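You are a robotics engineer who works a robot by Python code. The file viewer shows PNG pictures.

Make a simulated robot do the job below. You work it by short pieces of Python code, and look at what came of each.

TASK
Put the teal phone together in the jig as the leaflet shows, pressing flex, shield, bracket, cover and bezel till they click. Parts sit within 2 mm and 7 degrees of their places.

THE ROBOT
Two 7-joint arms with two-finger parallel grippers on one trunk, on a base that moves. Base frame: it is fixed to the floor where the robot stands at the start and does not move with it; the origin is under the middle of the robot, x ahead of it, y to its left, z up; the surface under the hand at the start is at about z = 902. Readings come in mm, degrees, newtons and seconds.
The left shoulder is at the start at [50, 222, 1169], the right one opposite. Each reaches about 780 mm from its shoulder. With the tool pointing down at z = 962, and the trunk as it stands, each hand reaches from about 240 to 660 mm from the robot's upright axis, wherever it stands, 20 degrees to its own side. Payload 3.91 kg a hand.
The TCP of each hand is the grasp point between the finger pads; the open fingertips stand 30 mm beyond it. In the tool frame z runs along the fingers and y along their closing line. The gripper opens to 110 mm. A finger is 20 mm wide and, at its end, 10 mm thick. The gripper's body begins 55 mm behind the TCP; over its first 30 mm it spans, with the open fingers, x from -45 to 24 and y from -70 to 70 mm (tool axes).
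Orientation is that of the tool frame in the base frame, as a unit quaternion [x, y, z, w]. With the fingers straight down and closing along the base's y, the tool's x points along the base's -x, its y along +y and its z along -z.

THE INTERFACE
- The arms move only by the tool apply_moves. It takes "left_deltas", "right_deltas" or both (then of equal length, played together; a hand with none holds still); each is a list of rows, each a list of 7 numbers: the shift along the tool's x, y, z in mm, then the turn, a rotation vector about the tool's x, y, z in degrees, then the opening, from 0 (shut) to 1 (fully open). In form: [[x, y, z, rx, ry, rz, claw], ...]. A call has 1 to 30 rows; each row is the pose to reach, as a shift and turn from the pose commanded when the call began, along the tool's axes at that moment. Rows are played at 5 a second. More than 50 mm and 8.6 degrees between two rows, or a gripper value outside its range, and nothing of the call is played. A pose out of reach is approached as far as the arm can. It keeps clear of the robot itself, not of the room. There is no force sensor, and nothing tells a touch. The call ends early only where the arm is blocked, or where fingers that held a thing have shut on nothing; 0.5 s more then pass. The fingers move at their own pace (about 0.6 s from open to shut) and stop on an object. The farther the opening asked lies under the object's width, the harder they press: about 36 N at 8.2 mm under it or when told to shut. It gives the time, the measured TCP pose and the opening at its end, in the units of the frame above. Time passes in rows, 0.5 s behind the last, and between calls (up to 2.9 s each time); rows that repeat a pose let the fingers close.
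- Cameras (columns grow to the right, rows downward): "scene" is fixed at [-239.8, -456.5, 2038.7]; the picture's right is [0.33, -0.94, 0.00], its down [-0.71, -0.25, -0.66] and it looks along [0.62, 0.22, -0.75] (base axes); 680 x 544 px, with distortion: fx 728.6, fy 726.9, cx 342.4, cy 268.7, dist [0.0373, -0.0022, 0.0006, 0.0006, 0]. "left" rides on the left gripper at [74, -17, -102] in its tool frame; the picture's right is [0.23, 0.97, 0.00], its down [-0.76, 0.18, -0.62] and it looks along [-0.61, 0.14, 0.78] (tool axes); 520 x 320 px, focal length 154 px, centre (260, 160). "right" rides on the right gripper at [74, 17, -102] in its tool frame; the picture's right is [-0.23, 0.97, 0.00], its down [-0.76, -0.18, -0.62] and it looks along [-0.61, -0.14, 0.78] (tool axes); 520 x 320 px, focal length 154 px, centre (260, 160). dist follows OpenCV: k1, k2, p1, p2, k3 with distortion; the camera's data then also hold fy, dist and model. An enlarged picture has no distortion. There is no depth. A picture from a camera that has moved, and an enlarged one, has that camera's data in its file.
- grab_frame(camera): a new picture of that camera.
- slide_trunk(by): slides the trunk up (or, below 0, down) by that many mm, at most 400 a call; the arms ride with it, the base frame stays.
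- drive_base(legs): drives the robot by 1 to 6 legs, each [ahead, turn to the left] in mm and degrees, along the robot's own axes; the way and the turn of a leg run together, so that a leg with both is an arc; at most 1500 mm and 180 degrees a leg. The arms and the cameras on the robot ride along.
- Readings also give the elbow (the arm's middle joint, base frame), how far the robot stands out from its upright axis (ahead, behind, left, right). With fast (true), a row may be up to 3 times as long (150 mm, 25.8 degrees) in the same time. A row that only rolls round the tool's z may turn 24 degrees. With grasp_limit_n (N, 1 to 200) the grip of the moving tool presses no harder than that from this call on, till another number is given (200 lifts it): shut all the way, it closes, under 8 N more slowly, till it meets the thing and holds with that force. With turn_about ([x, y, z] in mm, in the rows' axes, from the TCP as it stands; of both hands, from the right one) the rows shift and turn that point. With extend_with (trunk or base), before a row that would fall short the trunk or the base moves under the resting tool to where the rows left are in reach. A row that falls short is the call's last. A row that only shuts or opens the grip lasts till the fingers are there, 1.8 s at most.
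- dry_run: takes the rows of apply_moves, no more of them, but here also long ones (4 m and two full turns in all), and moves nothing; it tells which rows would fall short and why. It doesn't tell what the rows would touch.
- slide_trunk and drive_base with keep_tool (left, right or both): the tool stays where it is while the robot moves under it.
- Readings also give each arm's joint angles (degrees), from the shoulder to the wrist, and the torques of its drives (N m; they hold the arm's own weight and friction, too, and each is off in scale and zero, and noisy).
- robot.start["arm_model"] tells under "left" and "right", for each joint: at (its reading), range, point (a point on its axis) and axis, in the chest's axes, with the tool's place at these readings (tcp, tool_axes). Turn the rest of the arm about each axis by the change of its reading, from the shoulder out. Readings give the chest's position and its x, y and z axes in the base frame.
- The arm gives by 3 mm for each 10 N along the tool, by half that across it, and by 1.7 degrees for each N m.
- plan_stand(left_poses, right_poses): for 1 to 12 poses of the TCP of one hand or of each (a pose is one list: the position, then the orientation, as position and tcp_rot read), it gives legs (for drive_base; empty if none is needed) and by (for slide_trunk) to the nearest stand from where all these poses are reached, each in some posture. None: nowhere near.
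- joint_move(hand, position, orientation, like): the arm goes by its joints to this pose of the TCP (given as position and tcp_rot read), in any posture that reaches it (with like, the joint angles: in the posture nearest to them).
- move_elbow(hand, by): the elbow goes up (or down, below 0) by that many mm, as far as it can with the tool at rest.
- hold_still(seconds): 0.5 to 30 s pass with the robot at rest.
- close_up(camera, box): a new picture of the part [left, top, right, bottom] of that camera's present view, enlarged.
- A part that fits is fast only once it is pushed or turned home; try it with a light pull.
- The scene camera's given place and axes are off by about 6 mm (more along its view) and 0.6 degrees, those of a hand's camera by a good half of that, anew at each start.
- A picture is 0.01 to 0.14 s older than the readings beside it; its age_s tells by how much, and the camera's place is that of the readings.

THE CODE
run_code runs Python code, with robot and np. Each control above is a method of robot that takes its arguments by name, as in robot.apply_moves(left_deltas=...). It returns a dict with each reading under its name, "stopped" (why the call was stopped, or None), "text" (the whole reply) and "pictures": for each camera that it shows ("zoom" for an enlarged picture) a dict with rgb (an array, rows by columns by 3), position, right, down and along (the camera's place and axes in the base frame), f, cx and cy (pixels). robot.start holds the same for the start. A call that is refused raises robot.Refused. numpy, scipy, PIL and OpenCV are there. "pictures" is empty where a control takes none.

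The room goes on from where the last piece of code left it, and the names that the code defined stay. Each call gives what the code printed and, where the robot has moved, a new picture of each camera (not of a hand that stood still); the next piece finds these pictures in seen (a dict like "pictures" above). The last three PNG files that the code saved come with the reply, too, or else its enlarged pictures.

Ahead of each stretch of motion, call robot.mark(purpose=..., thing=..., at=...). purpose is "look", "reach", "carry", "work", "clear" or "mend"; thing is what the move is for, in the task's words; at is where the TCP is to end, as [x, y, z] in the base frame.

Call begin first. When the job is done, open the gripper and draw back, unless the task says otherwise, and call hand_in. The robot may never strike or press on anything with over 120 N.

Request:
begin()

```text
The code runs in /workdir/runs/start0.
clock: 0.0
left_position: [393.8, 88.0, 1249.2]
left_tcp_rot: [-0.001, 1.0, 0.0, 0.0]
left_gripper_width: 109.9
left_joint angles: [121.3, 24.5, -80.3, 85.6, -61.1, 113.0, -110.3]
left_joint torques: [12.97, 0.17, 4.61, -2.6, -0.01, 0.05, 0.0]
left_elbow: [288.3, 325.8, 1317.5]
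right_position: [308.7, -259.8, 1000.3]
right_tcp_rot: [0.0, 1.0, 0.001, 0.0]
right_gripper_width: 110.1
right_joint angles: [-26.4, 125.7, 21.3, 134.8, 107.6, -61.7, 55.2]
right_joint torques: [6.28, 5.36, 3.79, -1.31, -0.01, -0.02, 0.02]
right_elbow: [147.2, -458.1, 1321.2]
trunk travel left (down, up): [-411.0, 72.0]
robot x, y, heading: [-1.4, -0.5, 0.1]
stands out: [439.0, 293.0, 393.0, 533.0]
chest position: [0.2, 0.2, 1168.9]
chest axes: [[1.0, 0.0, 0.0], [0.0, 1.0, 0.0], [0.0, 0.0, 1.0]]
at 0 s; pictures: scene, right, left
```

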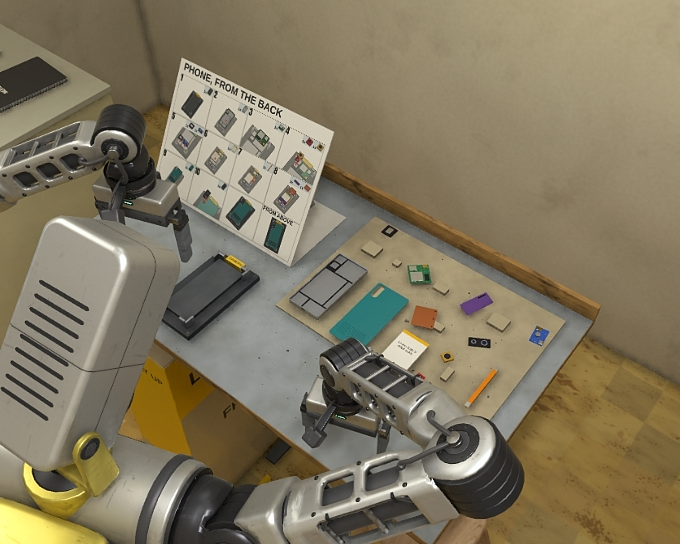

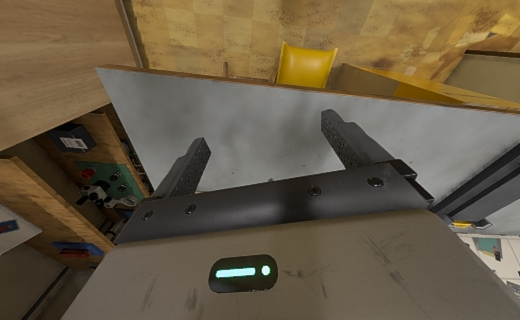

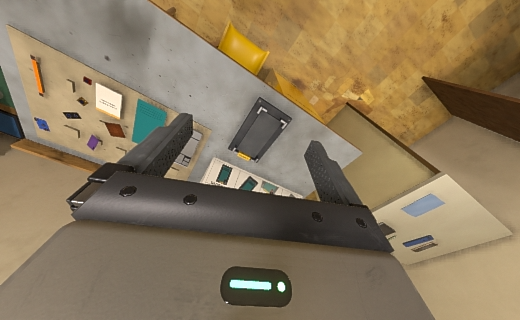

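```python
from PIL import Image
import cv2, json
def zoom(cam, box, name):
    r = robot.close_up(camera=cam, box=box)
    p = r['pictures']['zoom']
    Image.fromarray(p['rgb']).save(name)
    return p
z1 = zoom('scene',[150,50,350,270],'z1.png')
print({k:(v if k!='rgb' else v.shape) for k,v in z1.items()})
z2 = zoom('scene',[270,200,570,430],'z2.png')
z3 = zoom('scene',[150,235,280,345],'z3.png')
print(robot.start.keys())
print(robot.start['arm_model'])
```

```text
{'position': array([-239.8, -456.5, 2038.7]), 'right': array([ 0.3328, -0.943 ,  0.    ]), 'down': array([-0.7064, -0.2493, -0.6625]), 'along': array([ 0.6247,  0.2205, -0.7491]), 'f': 1806.7, 'cx': 568.5, 'cy': 542.0, 'age_s': 0.129, 'rgb': (545, 680, 3)}
dict_keys(['stopped', 'text', 'clock', 'left_position', 'left_tcp_rot', 'left_gripper_width', 'left_joint angles', 'left_joint torques', 'left_elbow', 'right_position', 'right_tcp_rot', 'right_gripper_width', 'right_joint angles', 'right_joint torques', 'right_elbow', 'trunk travel left (down, up)', 'robot x, y, heading', 'stands out', 'chest position', 'chest axes', 'pictures', 'arm_model'])
{'left': {'at': [121.31, 24.46, -80.29, 85.59, -61.13, 112.99, -110.26], 'range': [[-66.0, 170.0], [-23.0, 147.0], [-147.0, 147.0], [2.0, 144.0], [-164.0, 164.0], [-115.0, 115.0], [-172.0, 172.0]], 'point': [[50.0, 157.8, 0.0], [50.0, 222.2, 0.0], [119.4, 259.2, 42.2], [286.6, 327.5, 147.9], [331.2, 257.7, 192.9], [393.9, 88.7, 269.6], [393.9, 88.6, 214.6]], 'axis': [[0.0, -1.0, 0.0], [-0.5197, 0.0, 0.8543], [-0.7776, -0.4141, -0.4731], [0.572, -0.1536, -0.8058], [-0.32, 0.8627, -0.3916], [0.9376, 0.3478, 0.0], [-0.0004, 0.0011, 1.0]], 'slides': [False, False, False, False, False, False, False], 'tcp': [394.0, 88.5, 79.6], 'tool_axes': [[-1.0, -0.0016, -0.0004], [-0.0016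, 1.0, -0.0011], [0.0004, -0.0011, -1.0]]}, 'right': {'at': [-26.37, 125.67, 21.34, 134.8, 107.57, -61.73, 55.16], 'range': [[-66.0, 170.0], [-23.0, 147.0], [-147.0, 147.0], [2.0, 144.0], [-164.0, 164.0], [-115.0, 115.0], [-172.0, 172.0]], 'point': [[50.0, -157.8, 0.0], [50.0, -222.2, 0.0], [73.1, -294.8, 46.6], [146.4, -459.8, 152.5], [210.0, -401.7, 114.2], [308.5, -260.1, 21.4], [308.5, -260.1, -33.6]], 'axis': [[0.0, -1.0, 0.0], [-0.896, 0.0, 0.4441], [0.2589, -0.8124, 0.5224], [0.01, 0.5431, 0.8396], [0.5028, 0.7231, -0.4736], [0.821, -0.571, 0.0], [0.0, 0.0, -1.0]], 'slides': [False, False, False, False, False, False, False], 'tcp': [308.5, -260.1, -168.6], 'tool_axes': [[-1.0, -0.0004, 0.0], [-0.0004, 1.0, 0.0], [0.0, 0.0, -1.0]]}}
at 0 s; pictures: z1.png, z2.png, z3.png
```

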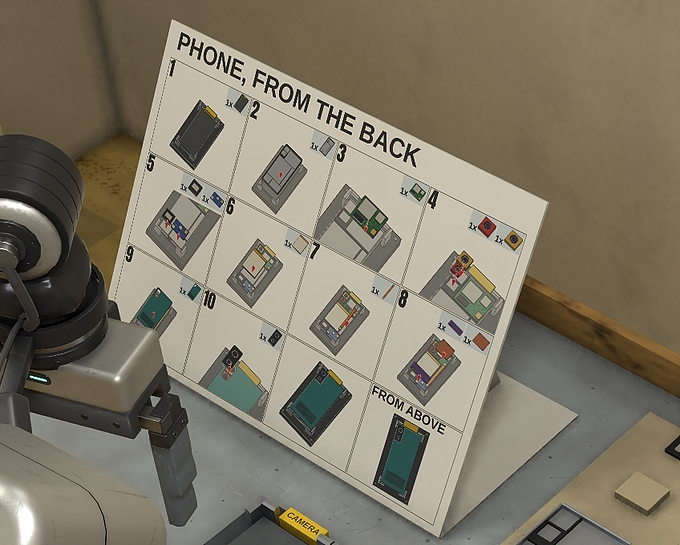

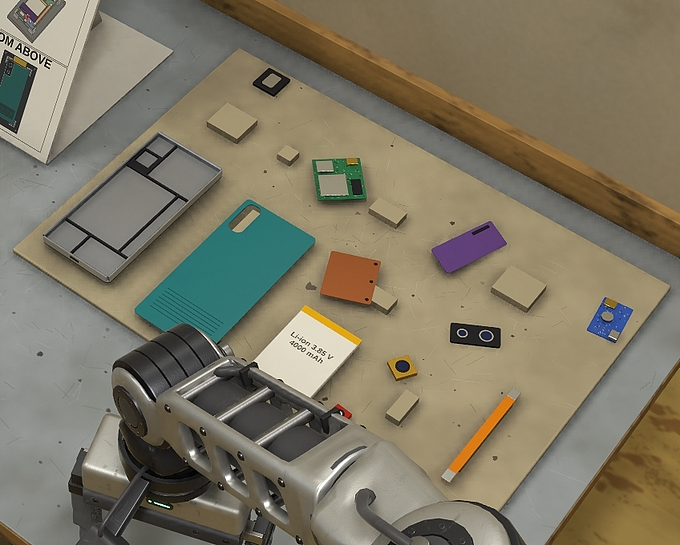

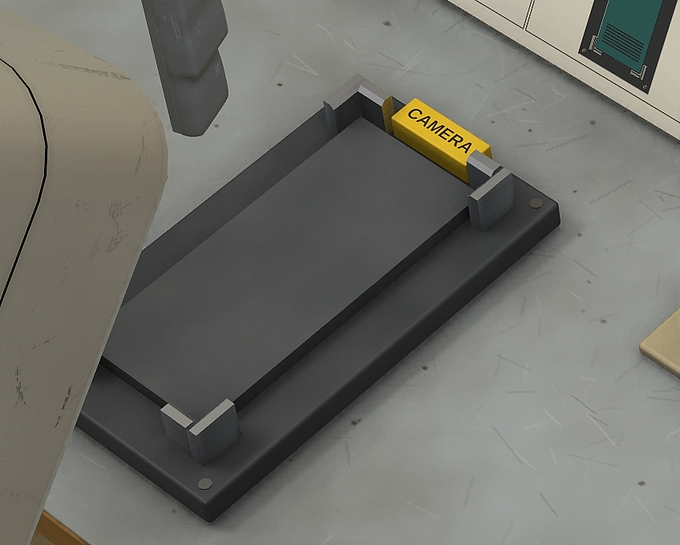

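```python
a = zoom('scene',[170,68,250,140],'z1.png')
a = zoom('scene',[230,100,330,190],'z2.png')
a = zoom('scene',[160,108,240,185],'z3.png')
```

```text
at 0 s; pictures: z1.png, z2.png, z3.png
```

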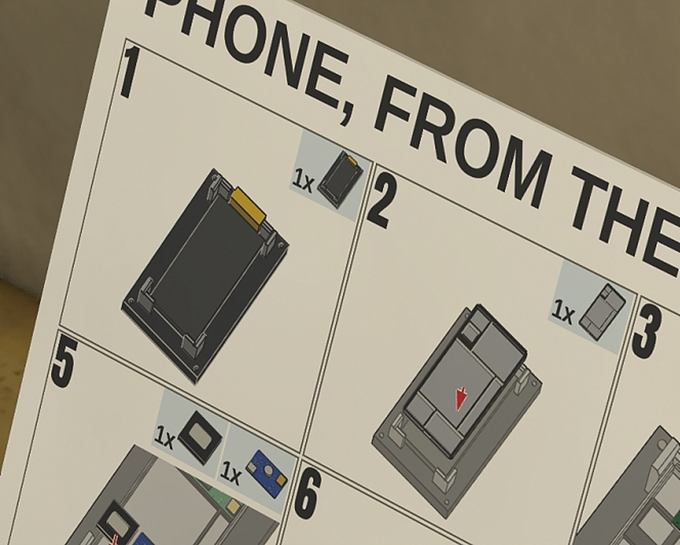

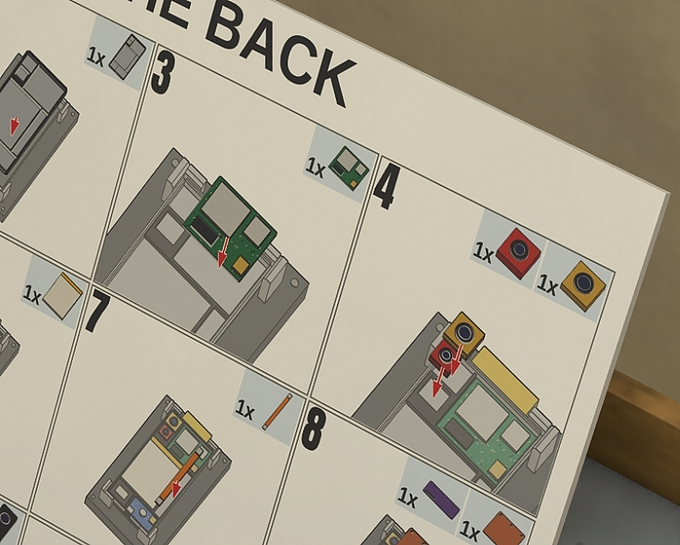

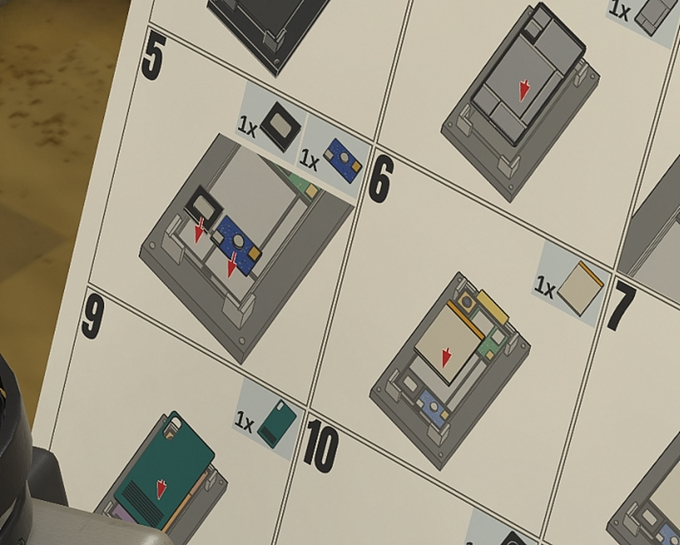

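```python
a = zoom('scene',[226,155,276,200],'z1.png')
a = zoom('scene',[265,172,320,222],'z2.png')
a = zoom('scene',[185,180,305,260],'z3.png')
```

```text
at 0 s; pictures: z1.png, z2.png, z3.png
```

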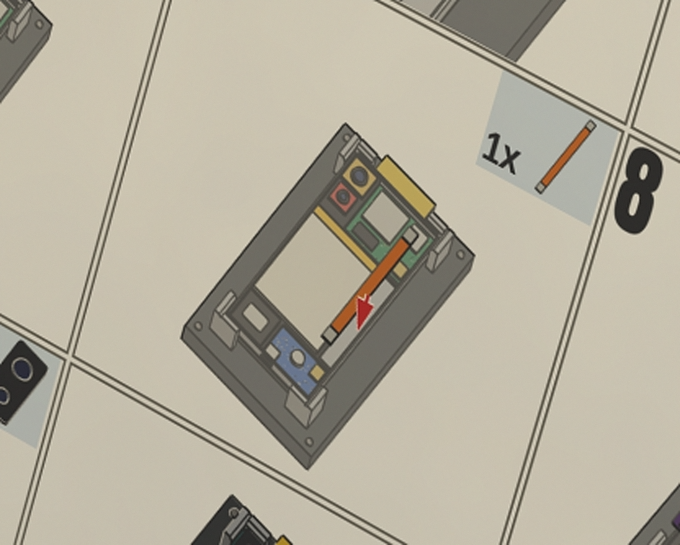

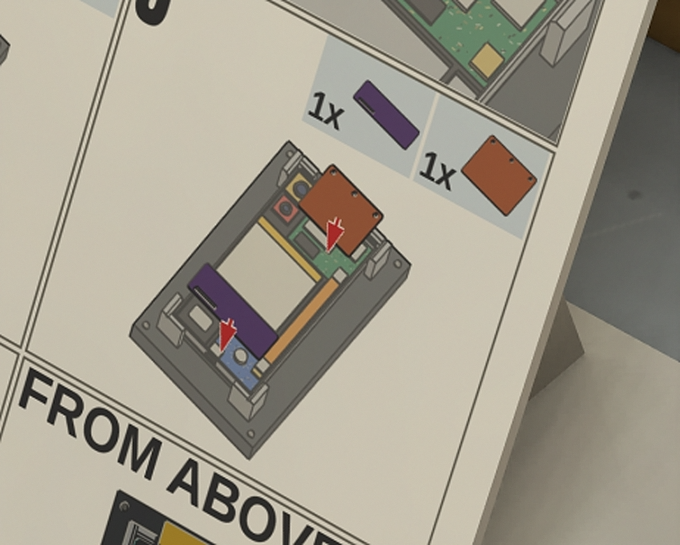

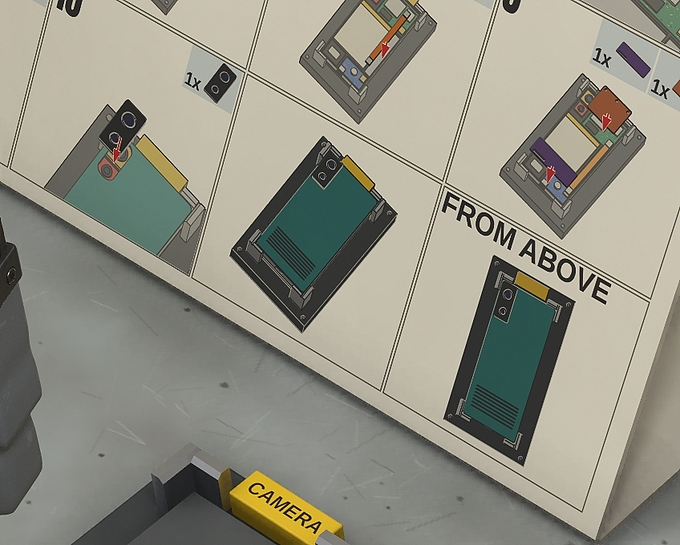

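```python
S={}
S['frame'] = zoom('scene',[275,240,388,330],'z1.png')
S['a'] = zoom('scene',[350,212,463,302],'z2.png')
S['b'] = zoom('scene',[395,275,508,365],'z3.png')
```

```text
at 0 s; pictures: z1.png, z2.png, z3.png
```

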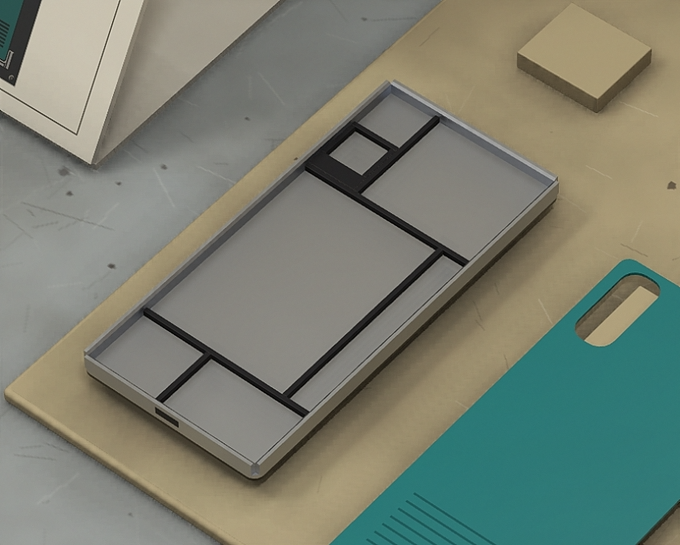

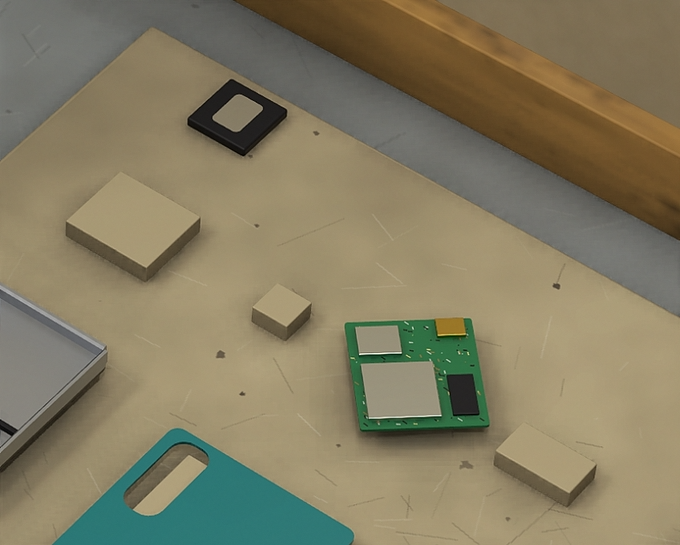

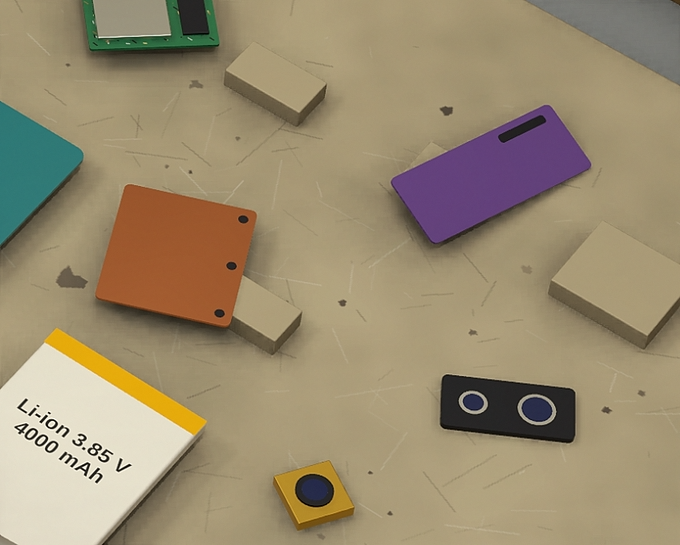

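```python
S['c'] = zoom('scene',[450,290,563,380],'z1.png')
S['d'] = zoom('scene',[400,330,513,420],'z2.png')
S['e'] = zoom('scene',[320,275,433,365],'z3.png')
```

```text
at 0 s; pictures: z1.png, z2.png, z3.png
```

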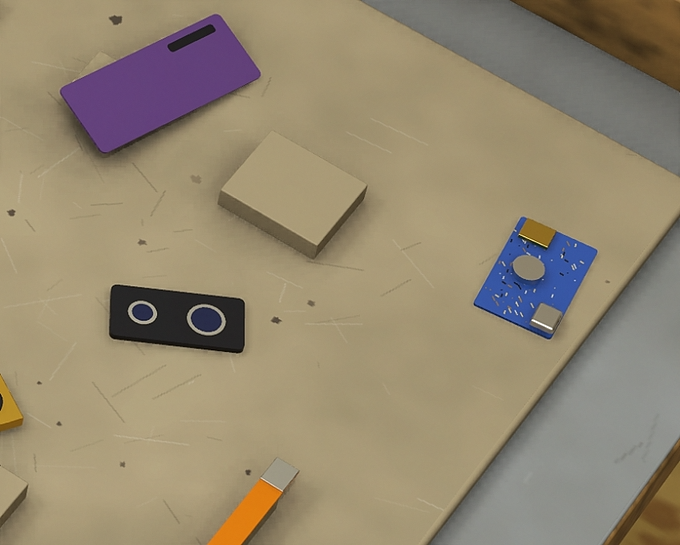

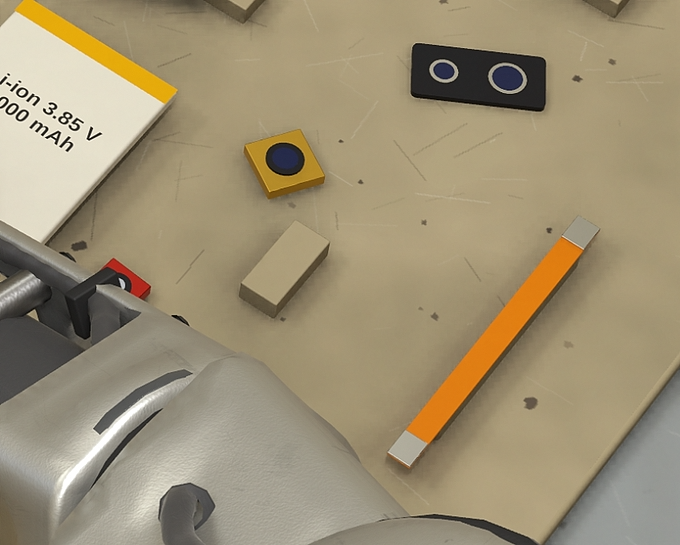

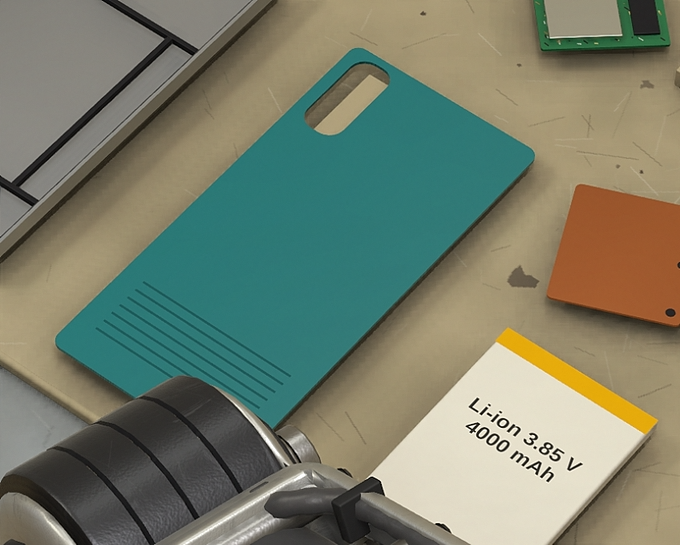

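```python
L={}
L['a'] = zoom('left',[0,20,130,100],'z1.png')
L['b'] = zoom('left',[20,80,150,160],'z2.png')
L['c'] = zoom('left',[200,85,330,165],'z3.png')
print({k:(v if k!='rgb' else v.shape) for k,v in L['c'].items()})
print({k:(v if k!='rgb' else v.shape) for k,v in S['c'].items()})
print({k:(v if k!='rgb' else v.shape) for k,v in robot.start['pictures']['scene'].items()})
print({k:(v if k!='rgb' else v.shape) for k,v in robot.start['pictures']['left'].items()})
```

```text
{'position': array([ 320.4,   70.6, 1349.9]), 'right': array([-2.291e-01,  9.734e-01, -4.000e-04]), 'down': array([0.7611, 0.1794, 0.6234]), 'along': array([ 0.6069,  0.1425, -0.782 ]), 'f': 617.6, 'cx': 240.0, 'cy': 300.0, 'age_s': 0.124, 'rgb': (320, 520, 3)}
{'position': array([-239.8, -456.5, 2038.7]), 'right': array([ 0.3328, -0.943 ,  0.    ]), 'down': array([-0.7064, -0.2493, -0.6625]), 'along': array([ 0.6247,  0.2205, -0.7491]), 'f': 4410.0, 'cx': -650.2, 'cy': -128.6, 'age_s': 0.129, 'rgb': (545, 680, 3)}
{'position': array([-239.8, -456.5, 2038.7]), 'right': array([ 0.3328, -0.943 ,  0.    ]), 'down': array([-0.7064, -0.2493, -0.6625]), 'along': array([ 0.6247,  0.2205, -0.7491]), 'f': 728.6, 'cx': 342.4, 'cy': 268.7, 'fy': 726.9, 'dist': array([ 0.0373, -0.0022,  0.0006,  0.0006,  0.    ]), 'model': 'radial', 'age_s': 0.129, 'rgb': (544, 680, 3)}
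{'position': array([ 320.4,   70.6, 1349.9]), 'right': array([-2.291e-01,  9.734e-01, -4.000e-04]), 'down': array([0.7611, 0.1794, 0.6234]), 'along': array([ 0.6069,  0.1425, -0.782 ]), 'f': 154.4, 'cx': 260.0, 'cy': 160.0, 'age_s': 0.124, 'rgb': (320, 520, 3)}
at 0 s; pictures: z1.png, z2.png, z3.png
```

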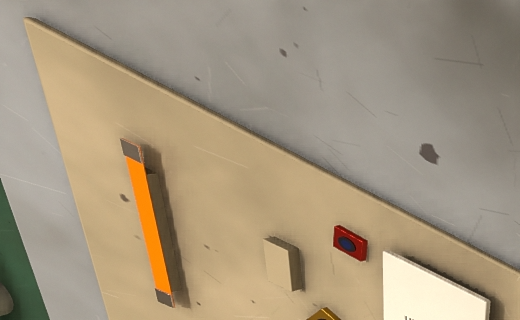

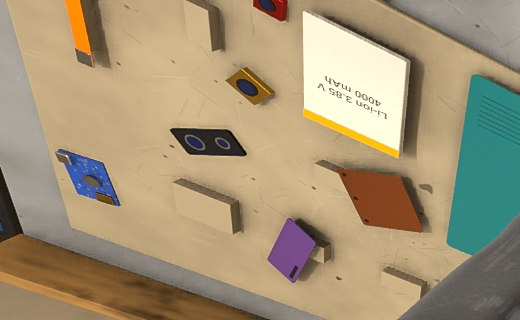

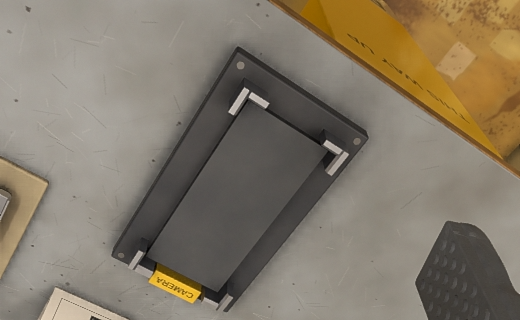

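```python
from scipy.spatial.transform import Rotation as Rot
from scipy.optimize import least_squares
from PIL import ImageDraw
def camR(p): return np.stack([p['right'],p['down'],p['along']],1)
def ray(p,u,v):
    d = camR(p)@np.array([(u-p['cx'])/p['f'],(v-p['cy'])/p.get('fy',p['f']),1.0])
    return np.array(p['position'],float), d/np.linalg.norm(d)
def hit(p,u,v,z):
    o,d=ray(p,u,v); return o+d*(z-o[2])/d[2]
def proj(p,X):
    X=np.asarray(X,float); c=(X-p['position'])@camR(p)
    x=c[...,0]/c[...,2]; y=c[...,1]/c[...,2]
    if 'dist' in p:
        k1,k2,p1,p2,k3=p['dist']; r2=x*x+y*y; s=1+k1*r2+k2*r2*r2+k3*r2**3
        x,y=x*s+2*p1*x*y+p2*(r2+2*x*x), y*s+p1*(r2+2*y*y)+2*p2*x*y
    return np.stack([x*p['f']+p['cx'], y*p.get('fy',p['f'])+p['cy']],-1)
def tri(obs):
    A=np.zeros((3,3));b=np.zeros(3)
    rs=[ray(*o) for o in obs]
    for o,d in rs:
        M=np.eye(3)-np.outer(d,d);A+=M;b+=M@o
    X=np.linalg.solve(A,b)
    return X,[round(float(np.linalg.norm(np.cross(X-o,d))),2) for o,d in rs]
def ortho(p,z,xr,yr,res=0.25,grid=10,name=None):
    # image up = +x, image left = +y
    xs=np.arange(xr[1],xr[0],-res); ys=np.arange(yr[1],yr[0],-res)
    X,Y=np.meshgrid(xs,ys,indexing='ij')
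    uv=proj(p,np.stack([X,Y,np.full_like(X,z)],-1)).astype(np.float32)
    im=cv2.remap(np.ascontiguousarray(p['rgb']),uv[...,0],uv[...,1],cv2.INTER_CUBIC)
    if grid:
        I=Image.fromarray(im);d=ImageDraw.Draw(I,'RGBA')
        for x in np.arange(np.ceil(xr[0]/grid)*grid,xr[1],grid):
            r=(xr[1]-x)/res; d.line([(0,r),(I.width,r)],fill=(255,255,255,60)); d.text((2,r),str(int(x)),fill=(255,255,0))
        for y in np.arange(np.ceil(yr[0]/grid)*grid,yr[1],grid):
            c=(yr[1]-y)/res; d.line([(c,0),(c,I.height)],fill=(255,255,255,60)); d.text((c+2,2),str(int(y)),fill=(0,255,255))
        im=np.array(I)
    if name: Image.fromarray(im).save(name)
    return im
np.set_printoptions(precision=2,suppress=True,linewidth=160)
S['all']=zoom('scene',[150,150,600,480],'tmp.png')
ortho(S['all'],904,(250,780),(-480,200),0.6,50,'o1.png')
L['all']=zoom('left',[0,0,330,200],'tmp.png')
ortho(L['all'],904,(250,780),(-480,200),0.6,50,'o2.png');
```

```text
at 0 s; pictures: o1.png, tmp.png, o2.png
```

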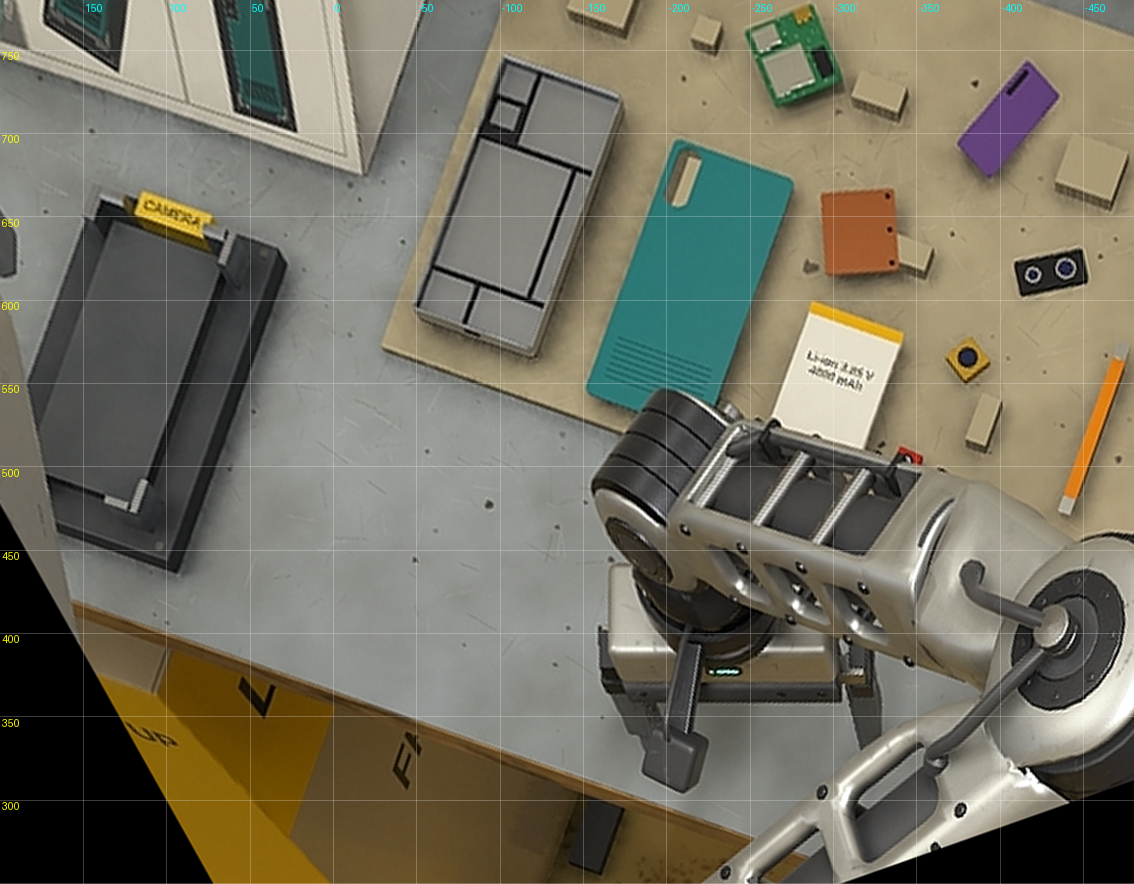

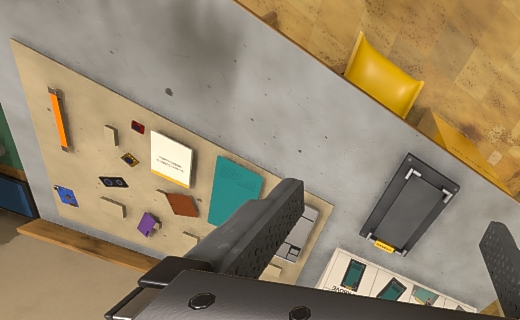

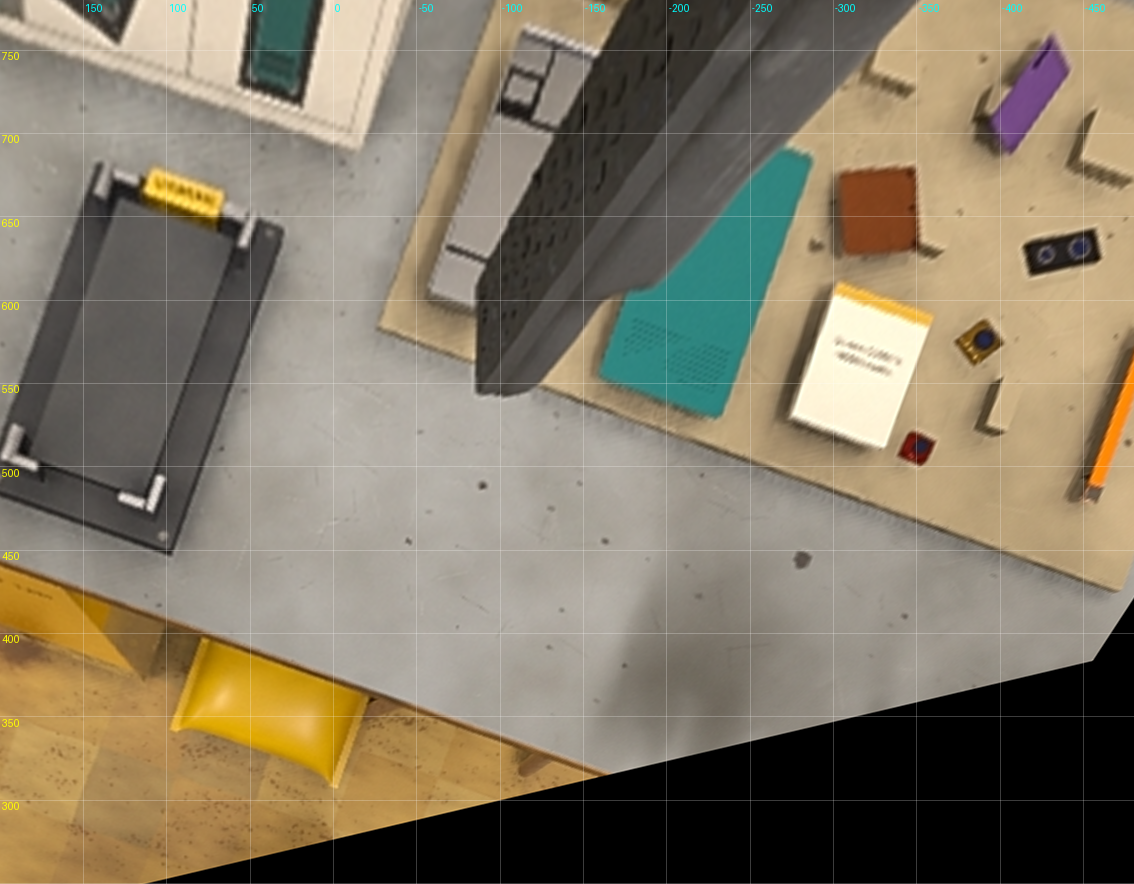

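```python
def Rdown(yaw):  # yaw deg about base z, 0 = start orientation
    return Rot.from_euler('z',yaw,degrees=True)*Rot.from_quat([0,1,0,0])
def pose(p,yaw): return list(map(float,p))+list(map(float,Rdown(yaw).as_quat()))
sc=robot.start['pictures']['scene']
pts={'spk':hit(S['a'],237,114,908),'blue':hit(S['c'],535,277,906),'main':hit(S['a'],416,374,908),'purple':hit(S['b'],490,172,910),'shield':hit(S['b'],176,255,910),'bezel':hit(S['b'],508,407,906),'gold':hit(S['b'],314,490,908),'flex':hit(S['d'],494,340,914),'frame':hit(S['frame'],322,272,918)}
for k,v in pts.items():
    print(k,v, robot.plan_stand(right_poses=[pose([v[0],v[1],935],-20),pose([570,120,960],-20)])['text'])
allp=[pose([v[0],v[1],935],-20) for v in pts.values()]
print(robot.plan_stand(right_poses=allp+[pose([570,120,960],-20)])['text'])
print(robot.plan_stand(right_poses=allp)['text'])
R0=zoom('right',[200,0,520,197],'z1.png')
L['base']=zoom('left',[160,0,400,148],'z2.png')
a=zoom('scene',[0,300,320,544],'z3.png')
```

```text
spk [ 841.15 -183.12  908.  ] legs: [[150.0, 0.0], [0.0, 60.0]]
by: 0.0
blue [ 667.96 -534.62  906.  ] legs: [[150.0, 0.0], [0.0, 15.0]]
by: 0.0
main [ 742.5  -277.16  908.  ] legs: [[150.0, 0.0], [0.0, 30.0]]
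by: 0.0
purple [ 703.13 -405.17  910.  ] legs: [[150.0, 0.0], [0.0, 30.0]]
by: 0.0
shield [ 635.47 -316.85  910.  ] legs: [[0.0, 26.6], [167.7, 0.0], [0.0, -26.6]]
by: 0.0
bezel [ 614.9  -431.07  906.  ] legs: [[150.0, 0.0], [0.0, 15.0]]
by: 0.0
gold [ 562.29 -381.15  908.  ] legs: [[0.0, 26.6], [167.7, 0.0], [0.0, -26.6]]
by: 0.0
flex [ 515.09 -456.46  914.  ] legs: [[0.0, 26.6], [167.7, 0.0], [0.0, -26.6]]
by: 0.0
frame [ 644.37 -114.75  918.  ] legs: [[0.0, 26.6], [167.7, 0.0], [0.0, -26.6]]
by: 0.0
legs: [[150.0, 0.0], [0.0, 30.0]]
by: 0.0
legs: [[150.0, 0.0], [0.0, 30.0]]
by: 0.0
at 0 s; pictures: scene, z1.png, z2.png, z3.png
```

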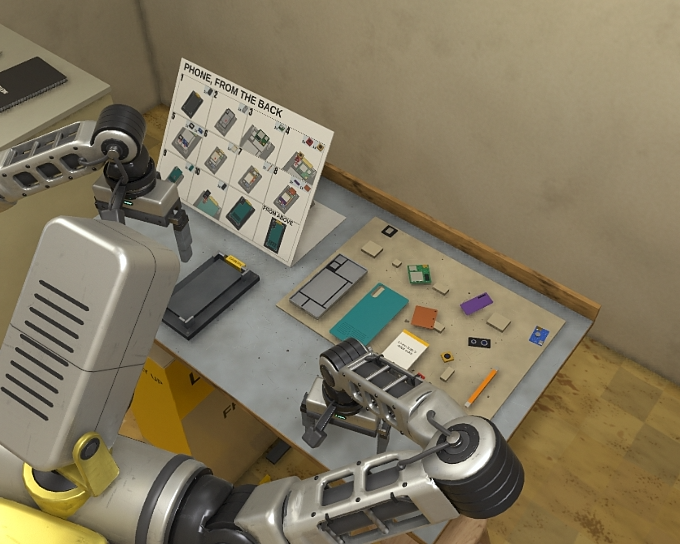

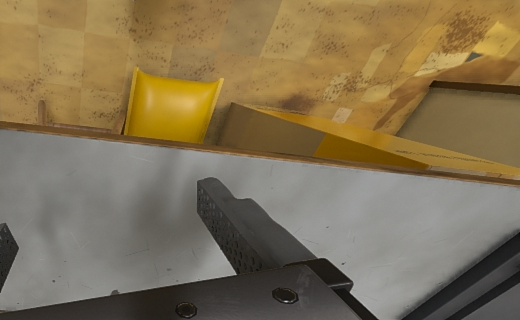

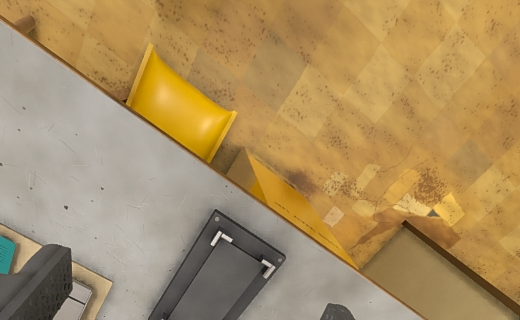

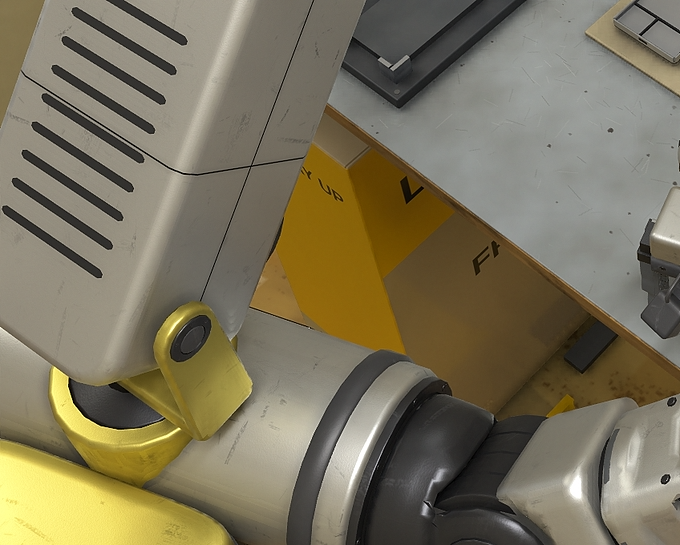

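```python
print(tri([(R0,135,68),(L['base'],151,44)]))
print(tri([(R0,223,79),(L['base'],236,112)]))
print(tri([(R0,232,103),(L['base'],245,147)]))
print(tri([(R0,431,82),(L['base'],404,221)]))
lp=robot.start['pictures']['left']; rp=robot.start['pictures']['right']
ortho(lp,0,(-200,1100),(-1000,800),2,100,'o1.png')
ortho(rp,0,(-200,1100),(-1000,800),2,100,'o2.png')
ortho(sc,0,(-200,1100),(-1000,800),2,100,'o3.png');
```

```text
(array([ 283.91, -128.9 ,   77.58]), [2.25, 2.25])
(array([378.95, 146.92,  89.41]), [4.05, 4.05])
(array([469.14, 206.58,  31.64]), [4.61, 4.61])
(array([564.39, 879.54,  30.46]), [7.79, 7.79])
at 0 s; pictures: o1.png, o2.png, o3.png
```

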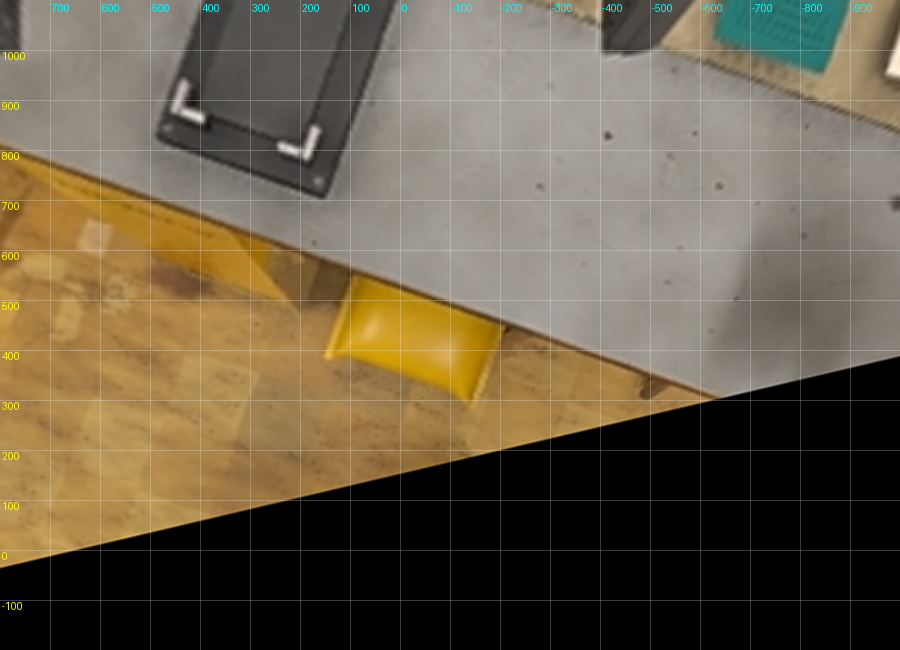

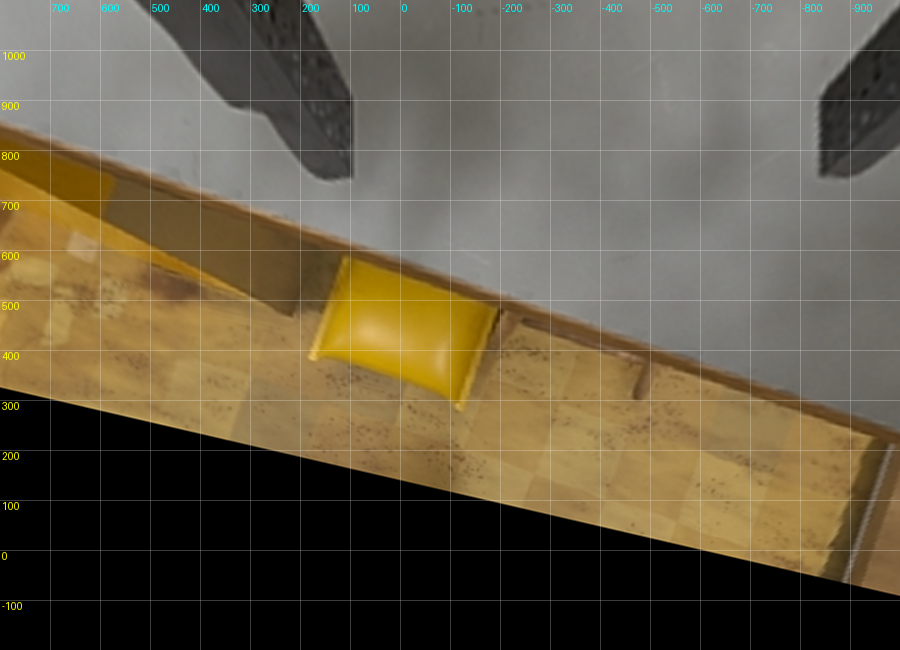

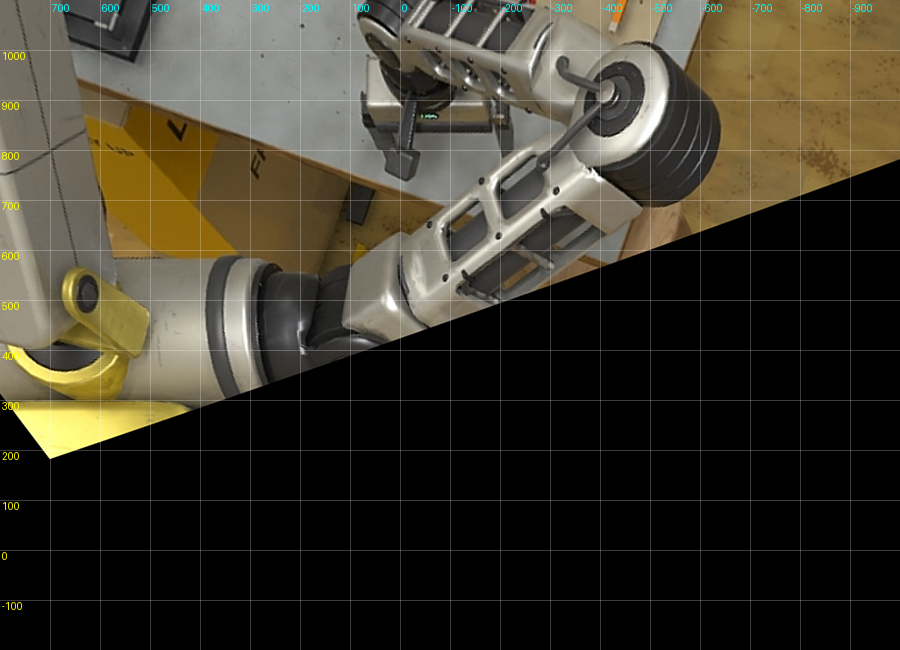

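```python
CMD={'left':[np.array([394.0,88.4,1248.8]),Rdown(0)],'right':[np.array([308.6,-260.0,1000.3]),Rdown(0)]}
OPEN={'left':1.0,'right':1.0}
LOG=[]
def rows_for(hand,poses):
    p0,R0_=CMD[hand]; rows=[]
    for p,R,o in poses:
        d=R0_.inv().apply(np.asarray(p,float)-p0); rv=(R0_.inv()*R).as_rotvec(degrees=True)
        rows.append([float(v) for v in (*d,*rv,min(1,max(0,o)))])
    return rows
def yaw_of(R):
    y=R.apply([0,1,0]); return np.degrees(np.arctan2(-y[0],y[1]))
def report(r,hand):
    R=Rot.from_quat(r[hand+'_tcp_rot']); z=R.apply([0,0,1])
    print(hand,'t',r['clock'],'pos',np.array(r[hand+'_position']),'cmd',CMD[hand][0],'yaw %.2f (cmd %.2f)'%(yaw_of(R),yaw_of(CMD[hand][1])),'tilt',np.degrees(z[:2]),'w',r[hand+'_gripper_width'],'stop',r['stopped'])
    print('   q',r[hand+'_joint angles'],'tau',r[hand+'_joint torques'],'elb',r[hand+'_elbow'])
def play(right=None,left=None,**kw):
    global last
    a={}
    if right: a['right_deltas']=rows_for('right',right)
    if left: a['left_deltas']=rows_for('left',left)
    r=robot.apply_moves(**a,**kw)
    for h,ps in (('right',right),('left',left)):
        if ps:
            CMD[h]=[np.array(ps[-1][0],float),ps[-1][1]]; OPEN[h]=ps[-1][2]
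            report(r,h); LOG.append((h,CMD[h][0].copy(),CMD[h][1],{k:v for k,v in r.items() if k!='pictures'}))
    if r['stopped']: print(r['text'])
    last=r
    return r
def path(hand,pts,yaw=None,op=None,step=42,dang=7.8,blend=35,n=None,turn=(0.0,1.0),opspan=(0.0,0.8),R1=None,dyaw=None):
    """rounded polyline from the commanded pose through pts, eased in and out"""
    p0,Ra=CMD[hand]; P=[p0]+[np.array(p,float) for p in pts]
    dense=[P[0]]
    for i in range(1,len(P)):
        if i<len(P)-1:
            a,b,c=P[i-1],P[i],P[i+1]; la,lc=np.linalg.norm(b-a),np.linalg.norm(c-b)
            s=b+(a-b)/la*min(blend,la*0.5); e=b+(c-b)/lc*min(blend,lc*0.5)
            dense+=[(1-t)**2*s+2*t*(1-t)*b+t*t*e for t in np.linspace(0,1,15)]
        else: dense.append(P[i])
    dense=np.array(dense); sl=np.r_[0,np.cumsum(np.linalg.norm(np.diff(dense,axis=0),axis=1))]
    Rb=R1 if R1 is not None else (Ra if yaw is None else Rot.from_euler('z',(yaw-yaw_of(Ra)+180)%360-180,degrees=True)*Ra)
    rv=(Rb*Ra.inv()).as_rotvec()
    o0=OPEN[hand]; o1=o0 if op is None else op/110.0
    def gen(n):
        t=np.arange(1,n+1)/n
        w=np.minimum(1,np.minimum((np.arange(n)+0.8)/2.5,(n-np.arange(n)-0.4)/3.0)); s=np.cumsum(w)/w.sum()
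        out=[]
        for si,ti in zip(s,t):
            p=np.array([np.interp(si*sl[-1],sl,dense[:,k]) for k in range(3)]) if sl[-1]>1e-9 else p0
            f=np.clip((si-turn[0])/(turn[1]-turn[0]),0,1); g=np.clip((si-opspan[0])/(opspan[1]-opspan[0]),0,1)
            out.append((p,Rot.from_rotvec(rv*f)*Ra,o0+(o1-o0)*g))
        return out
    if n: return gen(n)
    for n in range(1,31):
        out=gen(n); pp=[(p0,Ra,0)]+out
        if all(np.linalg.norm(b[0]-a[0])<=step and np.degrees((b[1]*a[1].inv()).magnitude())<=dang for a,b in zip(pp,pp[1:])): return out
    raise Exception('too long')
def dry(hand,poses):
    print(robot.dry_run(**{hand+'_deltas':rows_for(hand,poses)})['text'])
pl=path('left',[[440,190,1060]],yaw=-60)
print(len(pl)); dry('left',pl)
```

```text
11
left hand would fall short: row 9, 10, 11 (row 9: joint 7 at its end (1 is at the shoulder); short by 7.0 mm and 2.0 degrees; another posture of the arm reaches the last pose; with extend_with the robot looks for a place from which the rows are in reach)
at 0 s; pictures: scene
```

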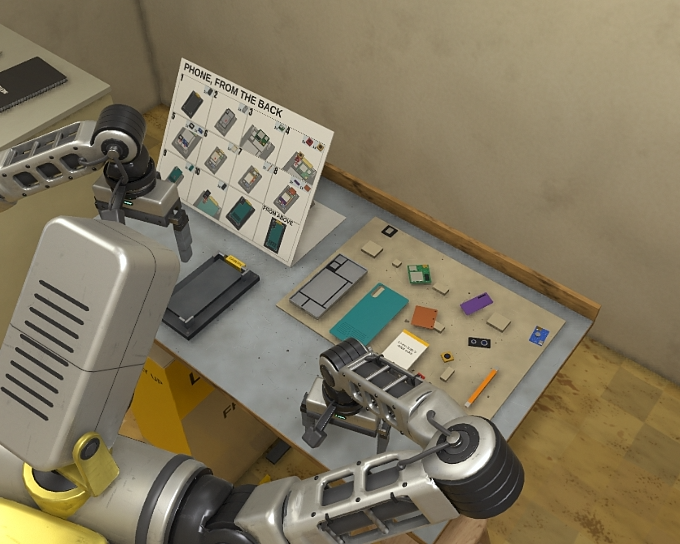

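```python
pl=path('left',[[430,180,1080]],yaw=-45)
t=robot.dry_run(left_deltas=rows_for('left',pl))['text']; print(t)
if 'short' not in t:
    robot.mark(purpose='clear',thing='left hand, out of the way of the jig',at=[430,180,1080])
    play(left=pl)
    lp=last['pictures']['left']
    ortho(lp,0,(-500,800),(-800,800),2,100,'o1.png')
```

```text
every row is in reach
left t 2.3 pos [ 430.   180.8 1079.3] cmd [ 430.  180. 1080.] yaw -45.18 (cmd -45.00) tilt [0.15 0.06] w 109.9 stop None
   q [108.4, 44.4, -94.7, 103.4, -75.3, 94.8, -166.1] tau [12.87, -0.67, 5.44, -1.29, -0.02, 0.08, 0.02] elb [262.5, 416.1, 1238.7]
Traceback (most recent call last):
  File "code11", line 7, in <module>
    lp=last['pictures']['left']
       ~~~~~~~~~~~~~~~~^^^^^^^^
KeyError: 'left'
at 2 s; pictures: scene, left
```

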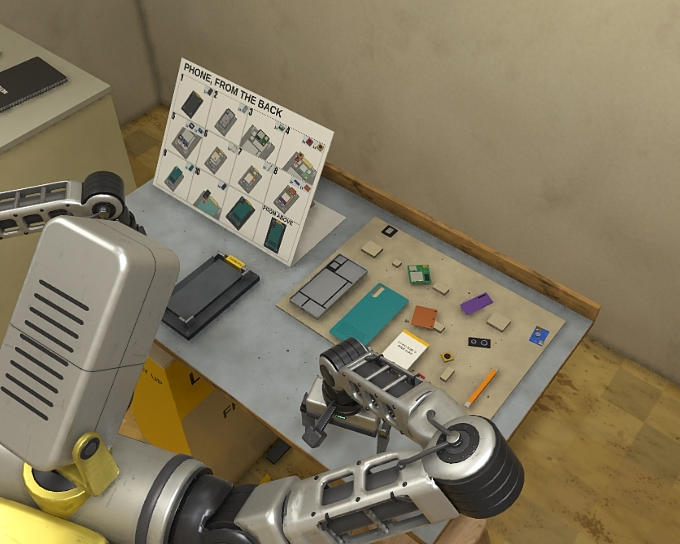

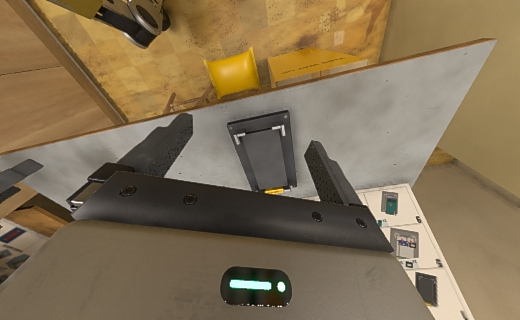

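```python
lp=seen['left']
L['base2']=zoom('left',[60,0,260,123],'z1.png')
ortho(lp,0,(-500,800),(-1000,800),2,100,'o1.png')
L['jig2']=zoom('left',[190,105,340,197],'z2.png')
print(lp['position'])
```

```text
[ 365.4  220.  1180. ]
at 2 s; pictures: z1.png, o1.png, z2.png
```

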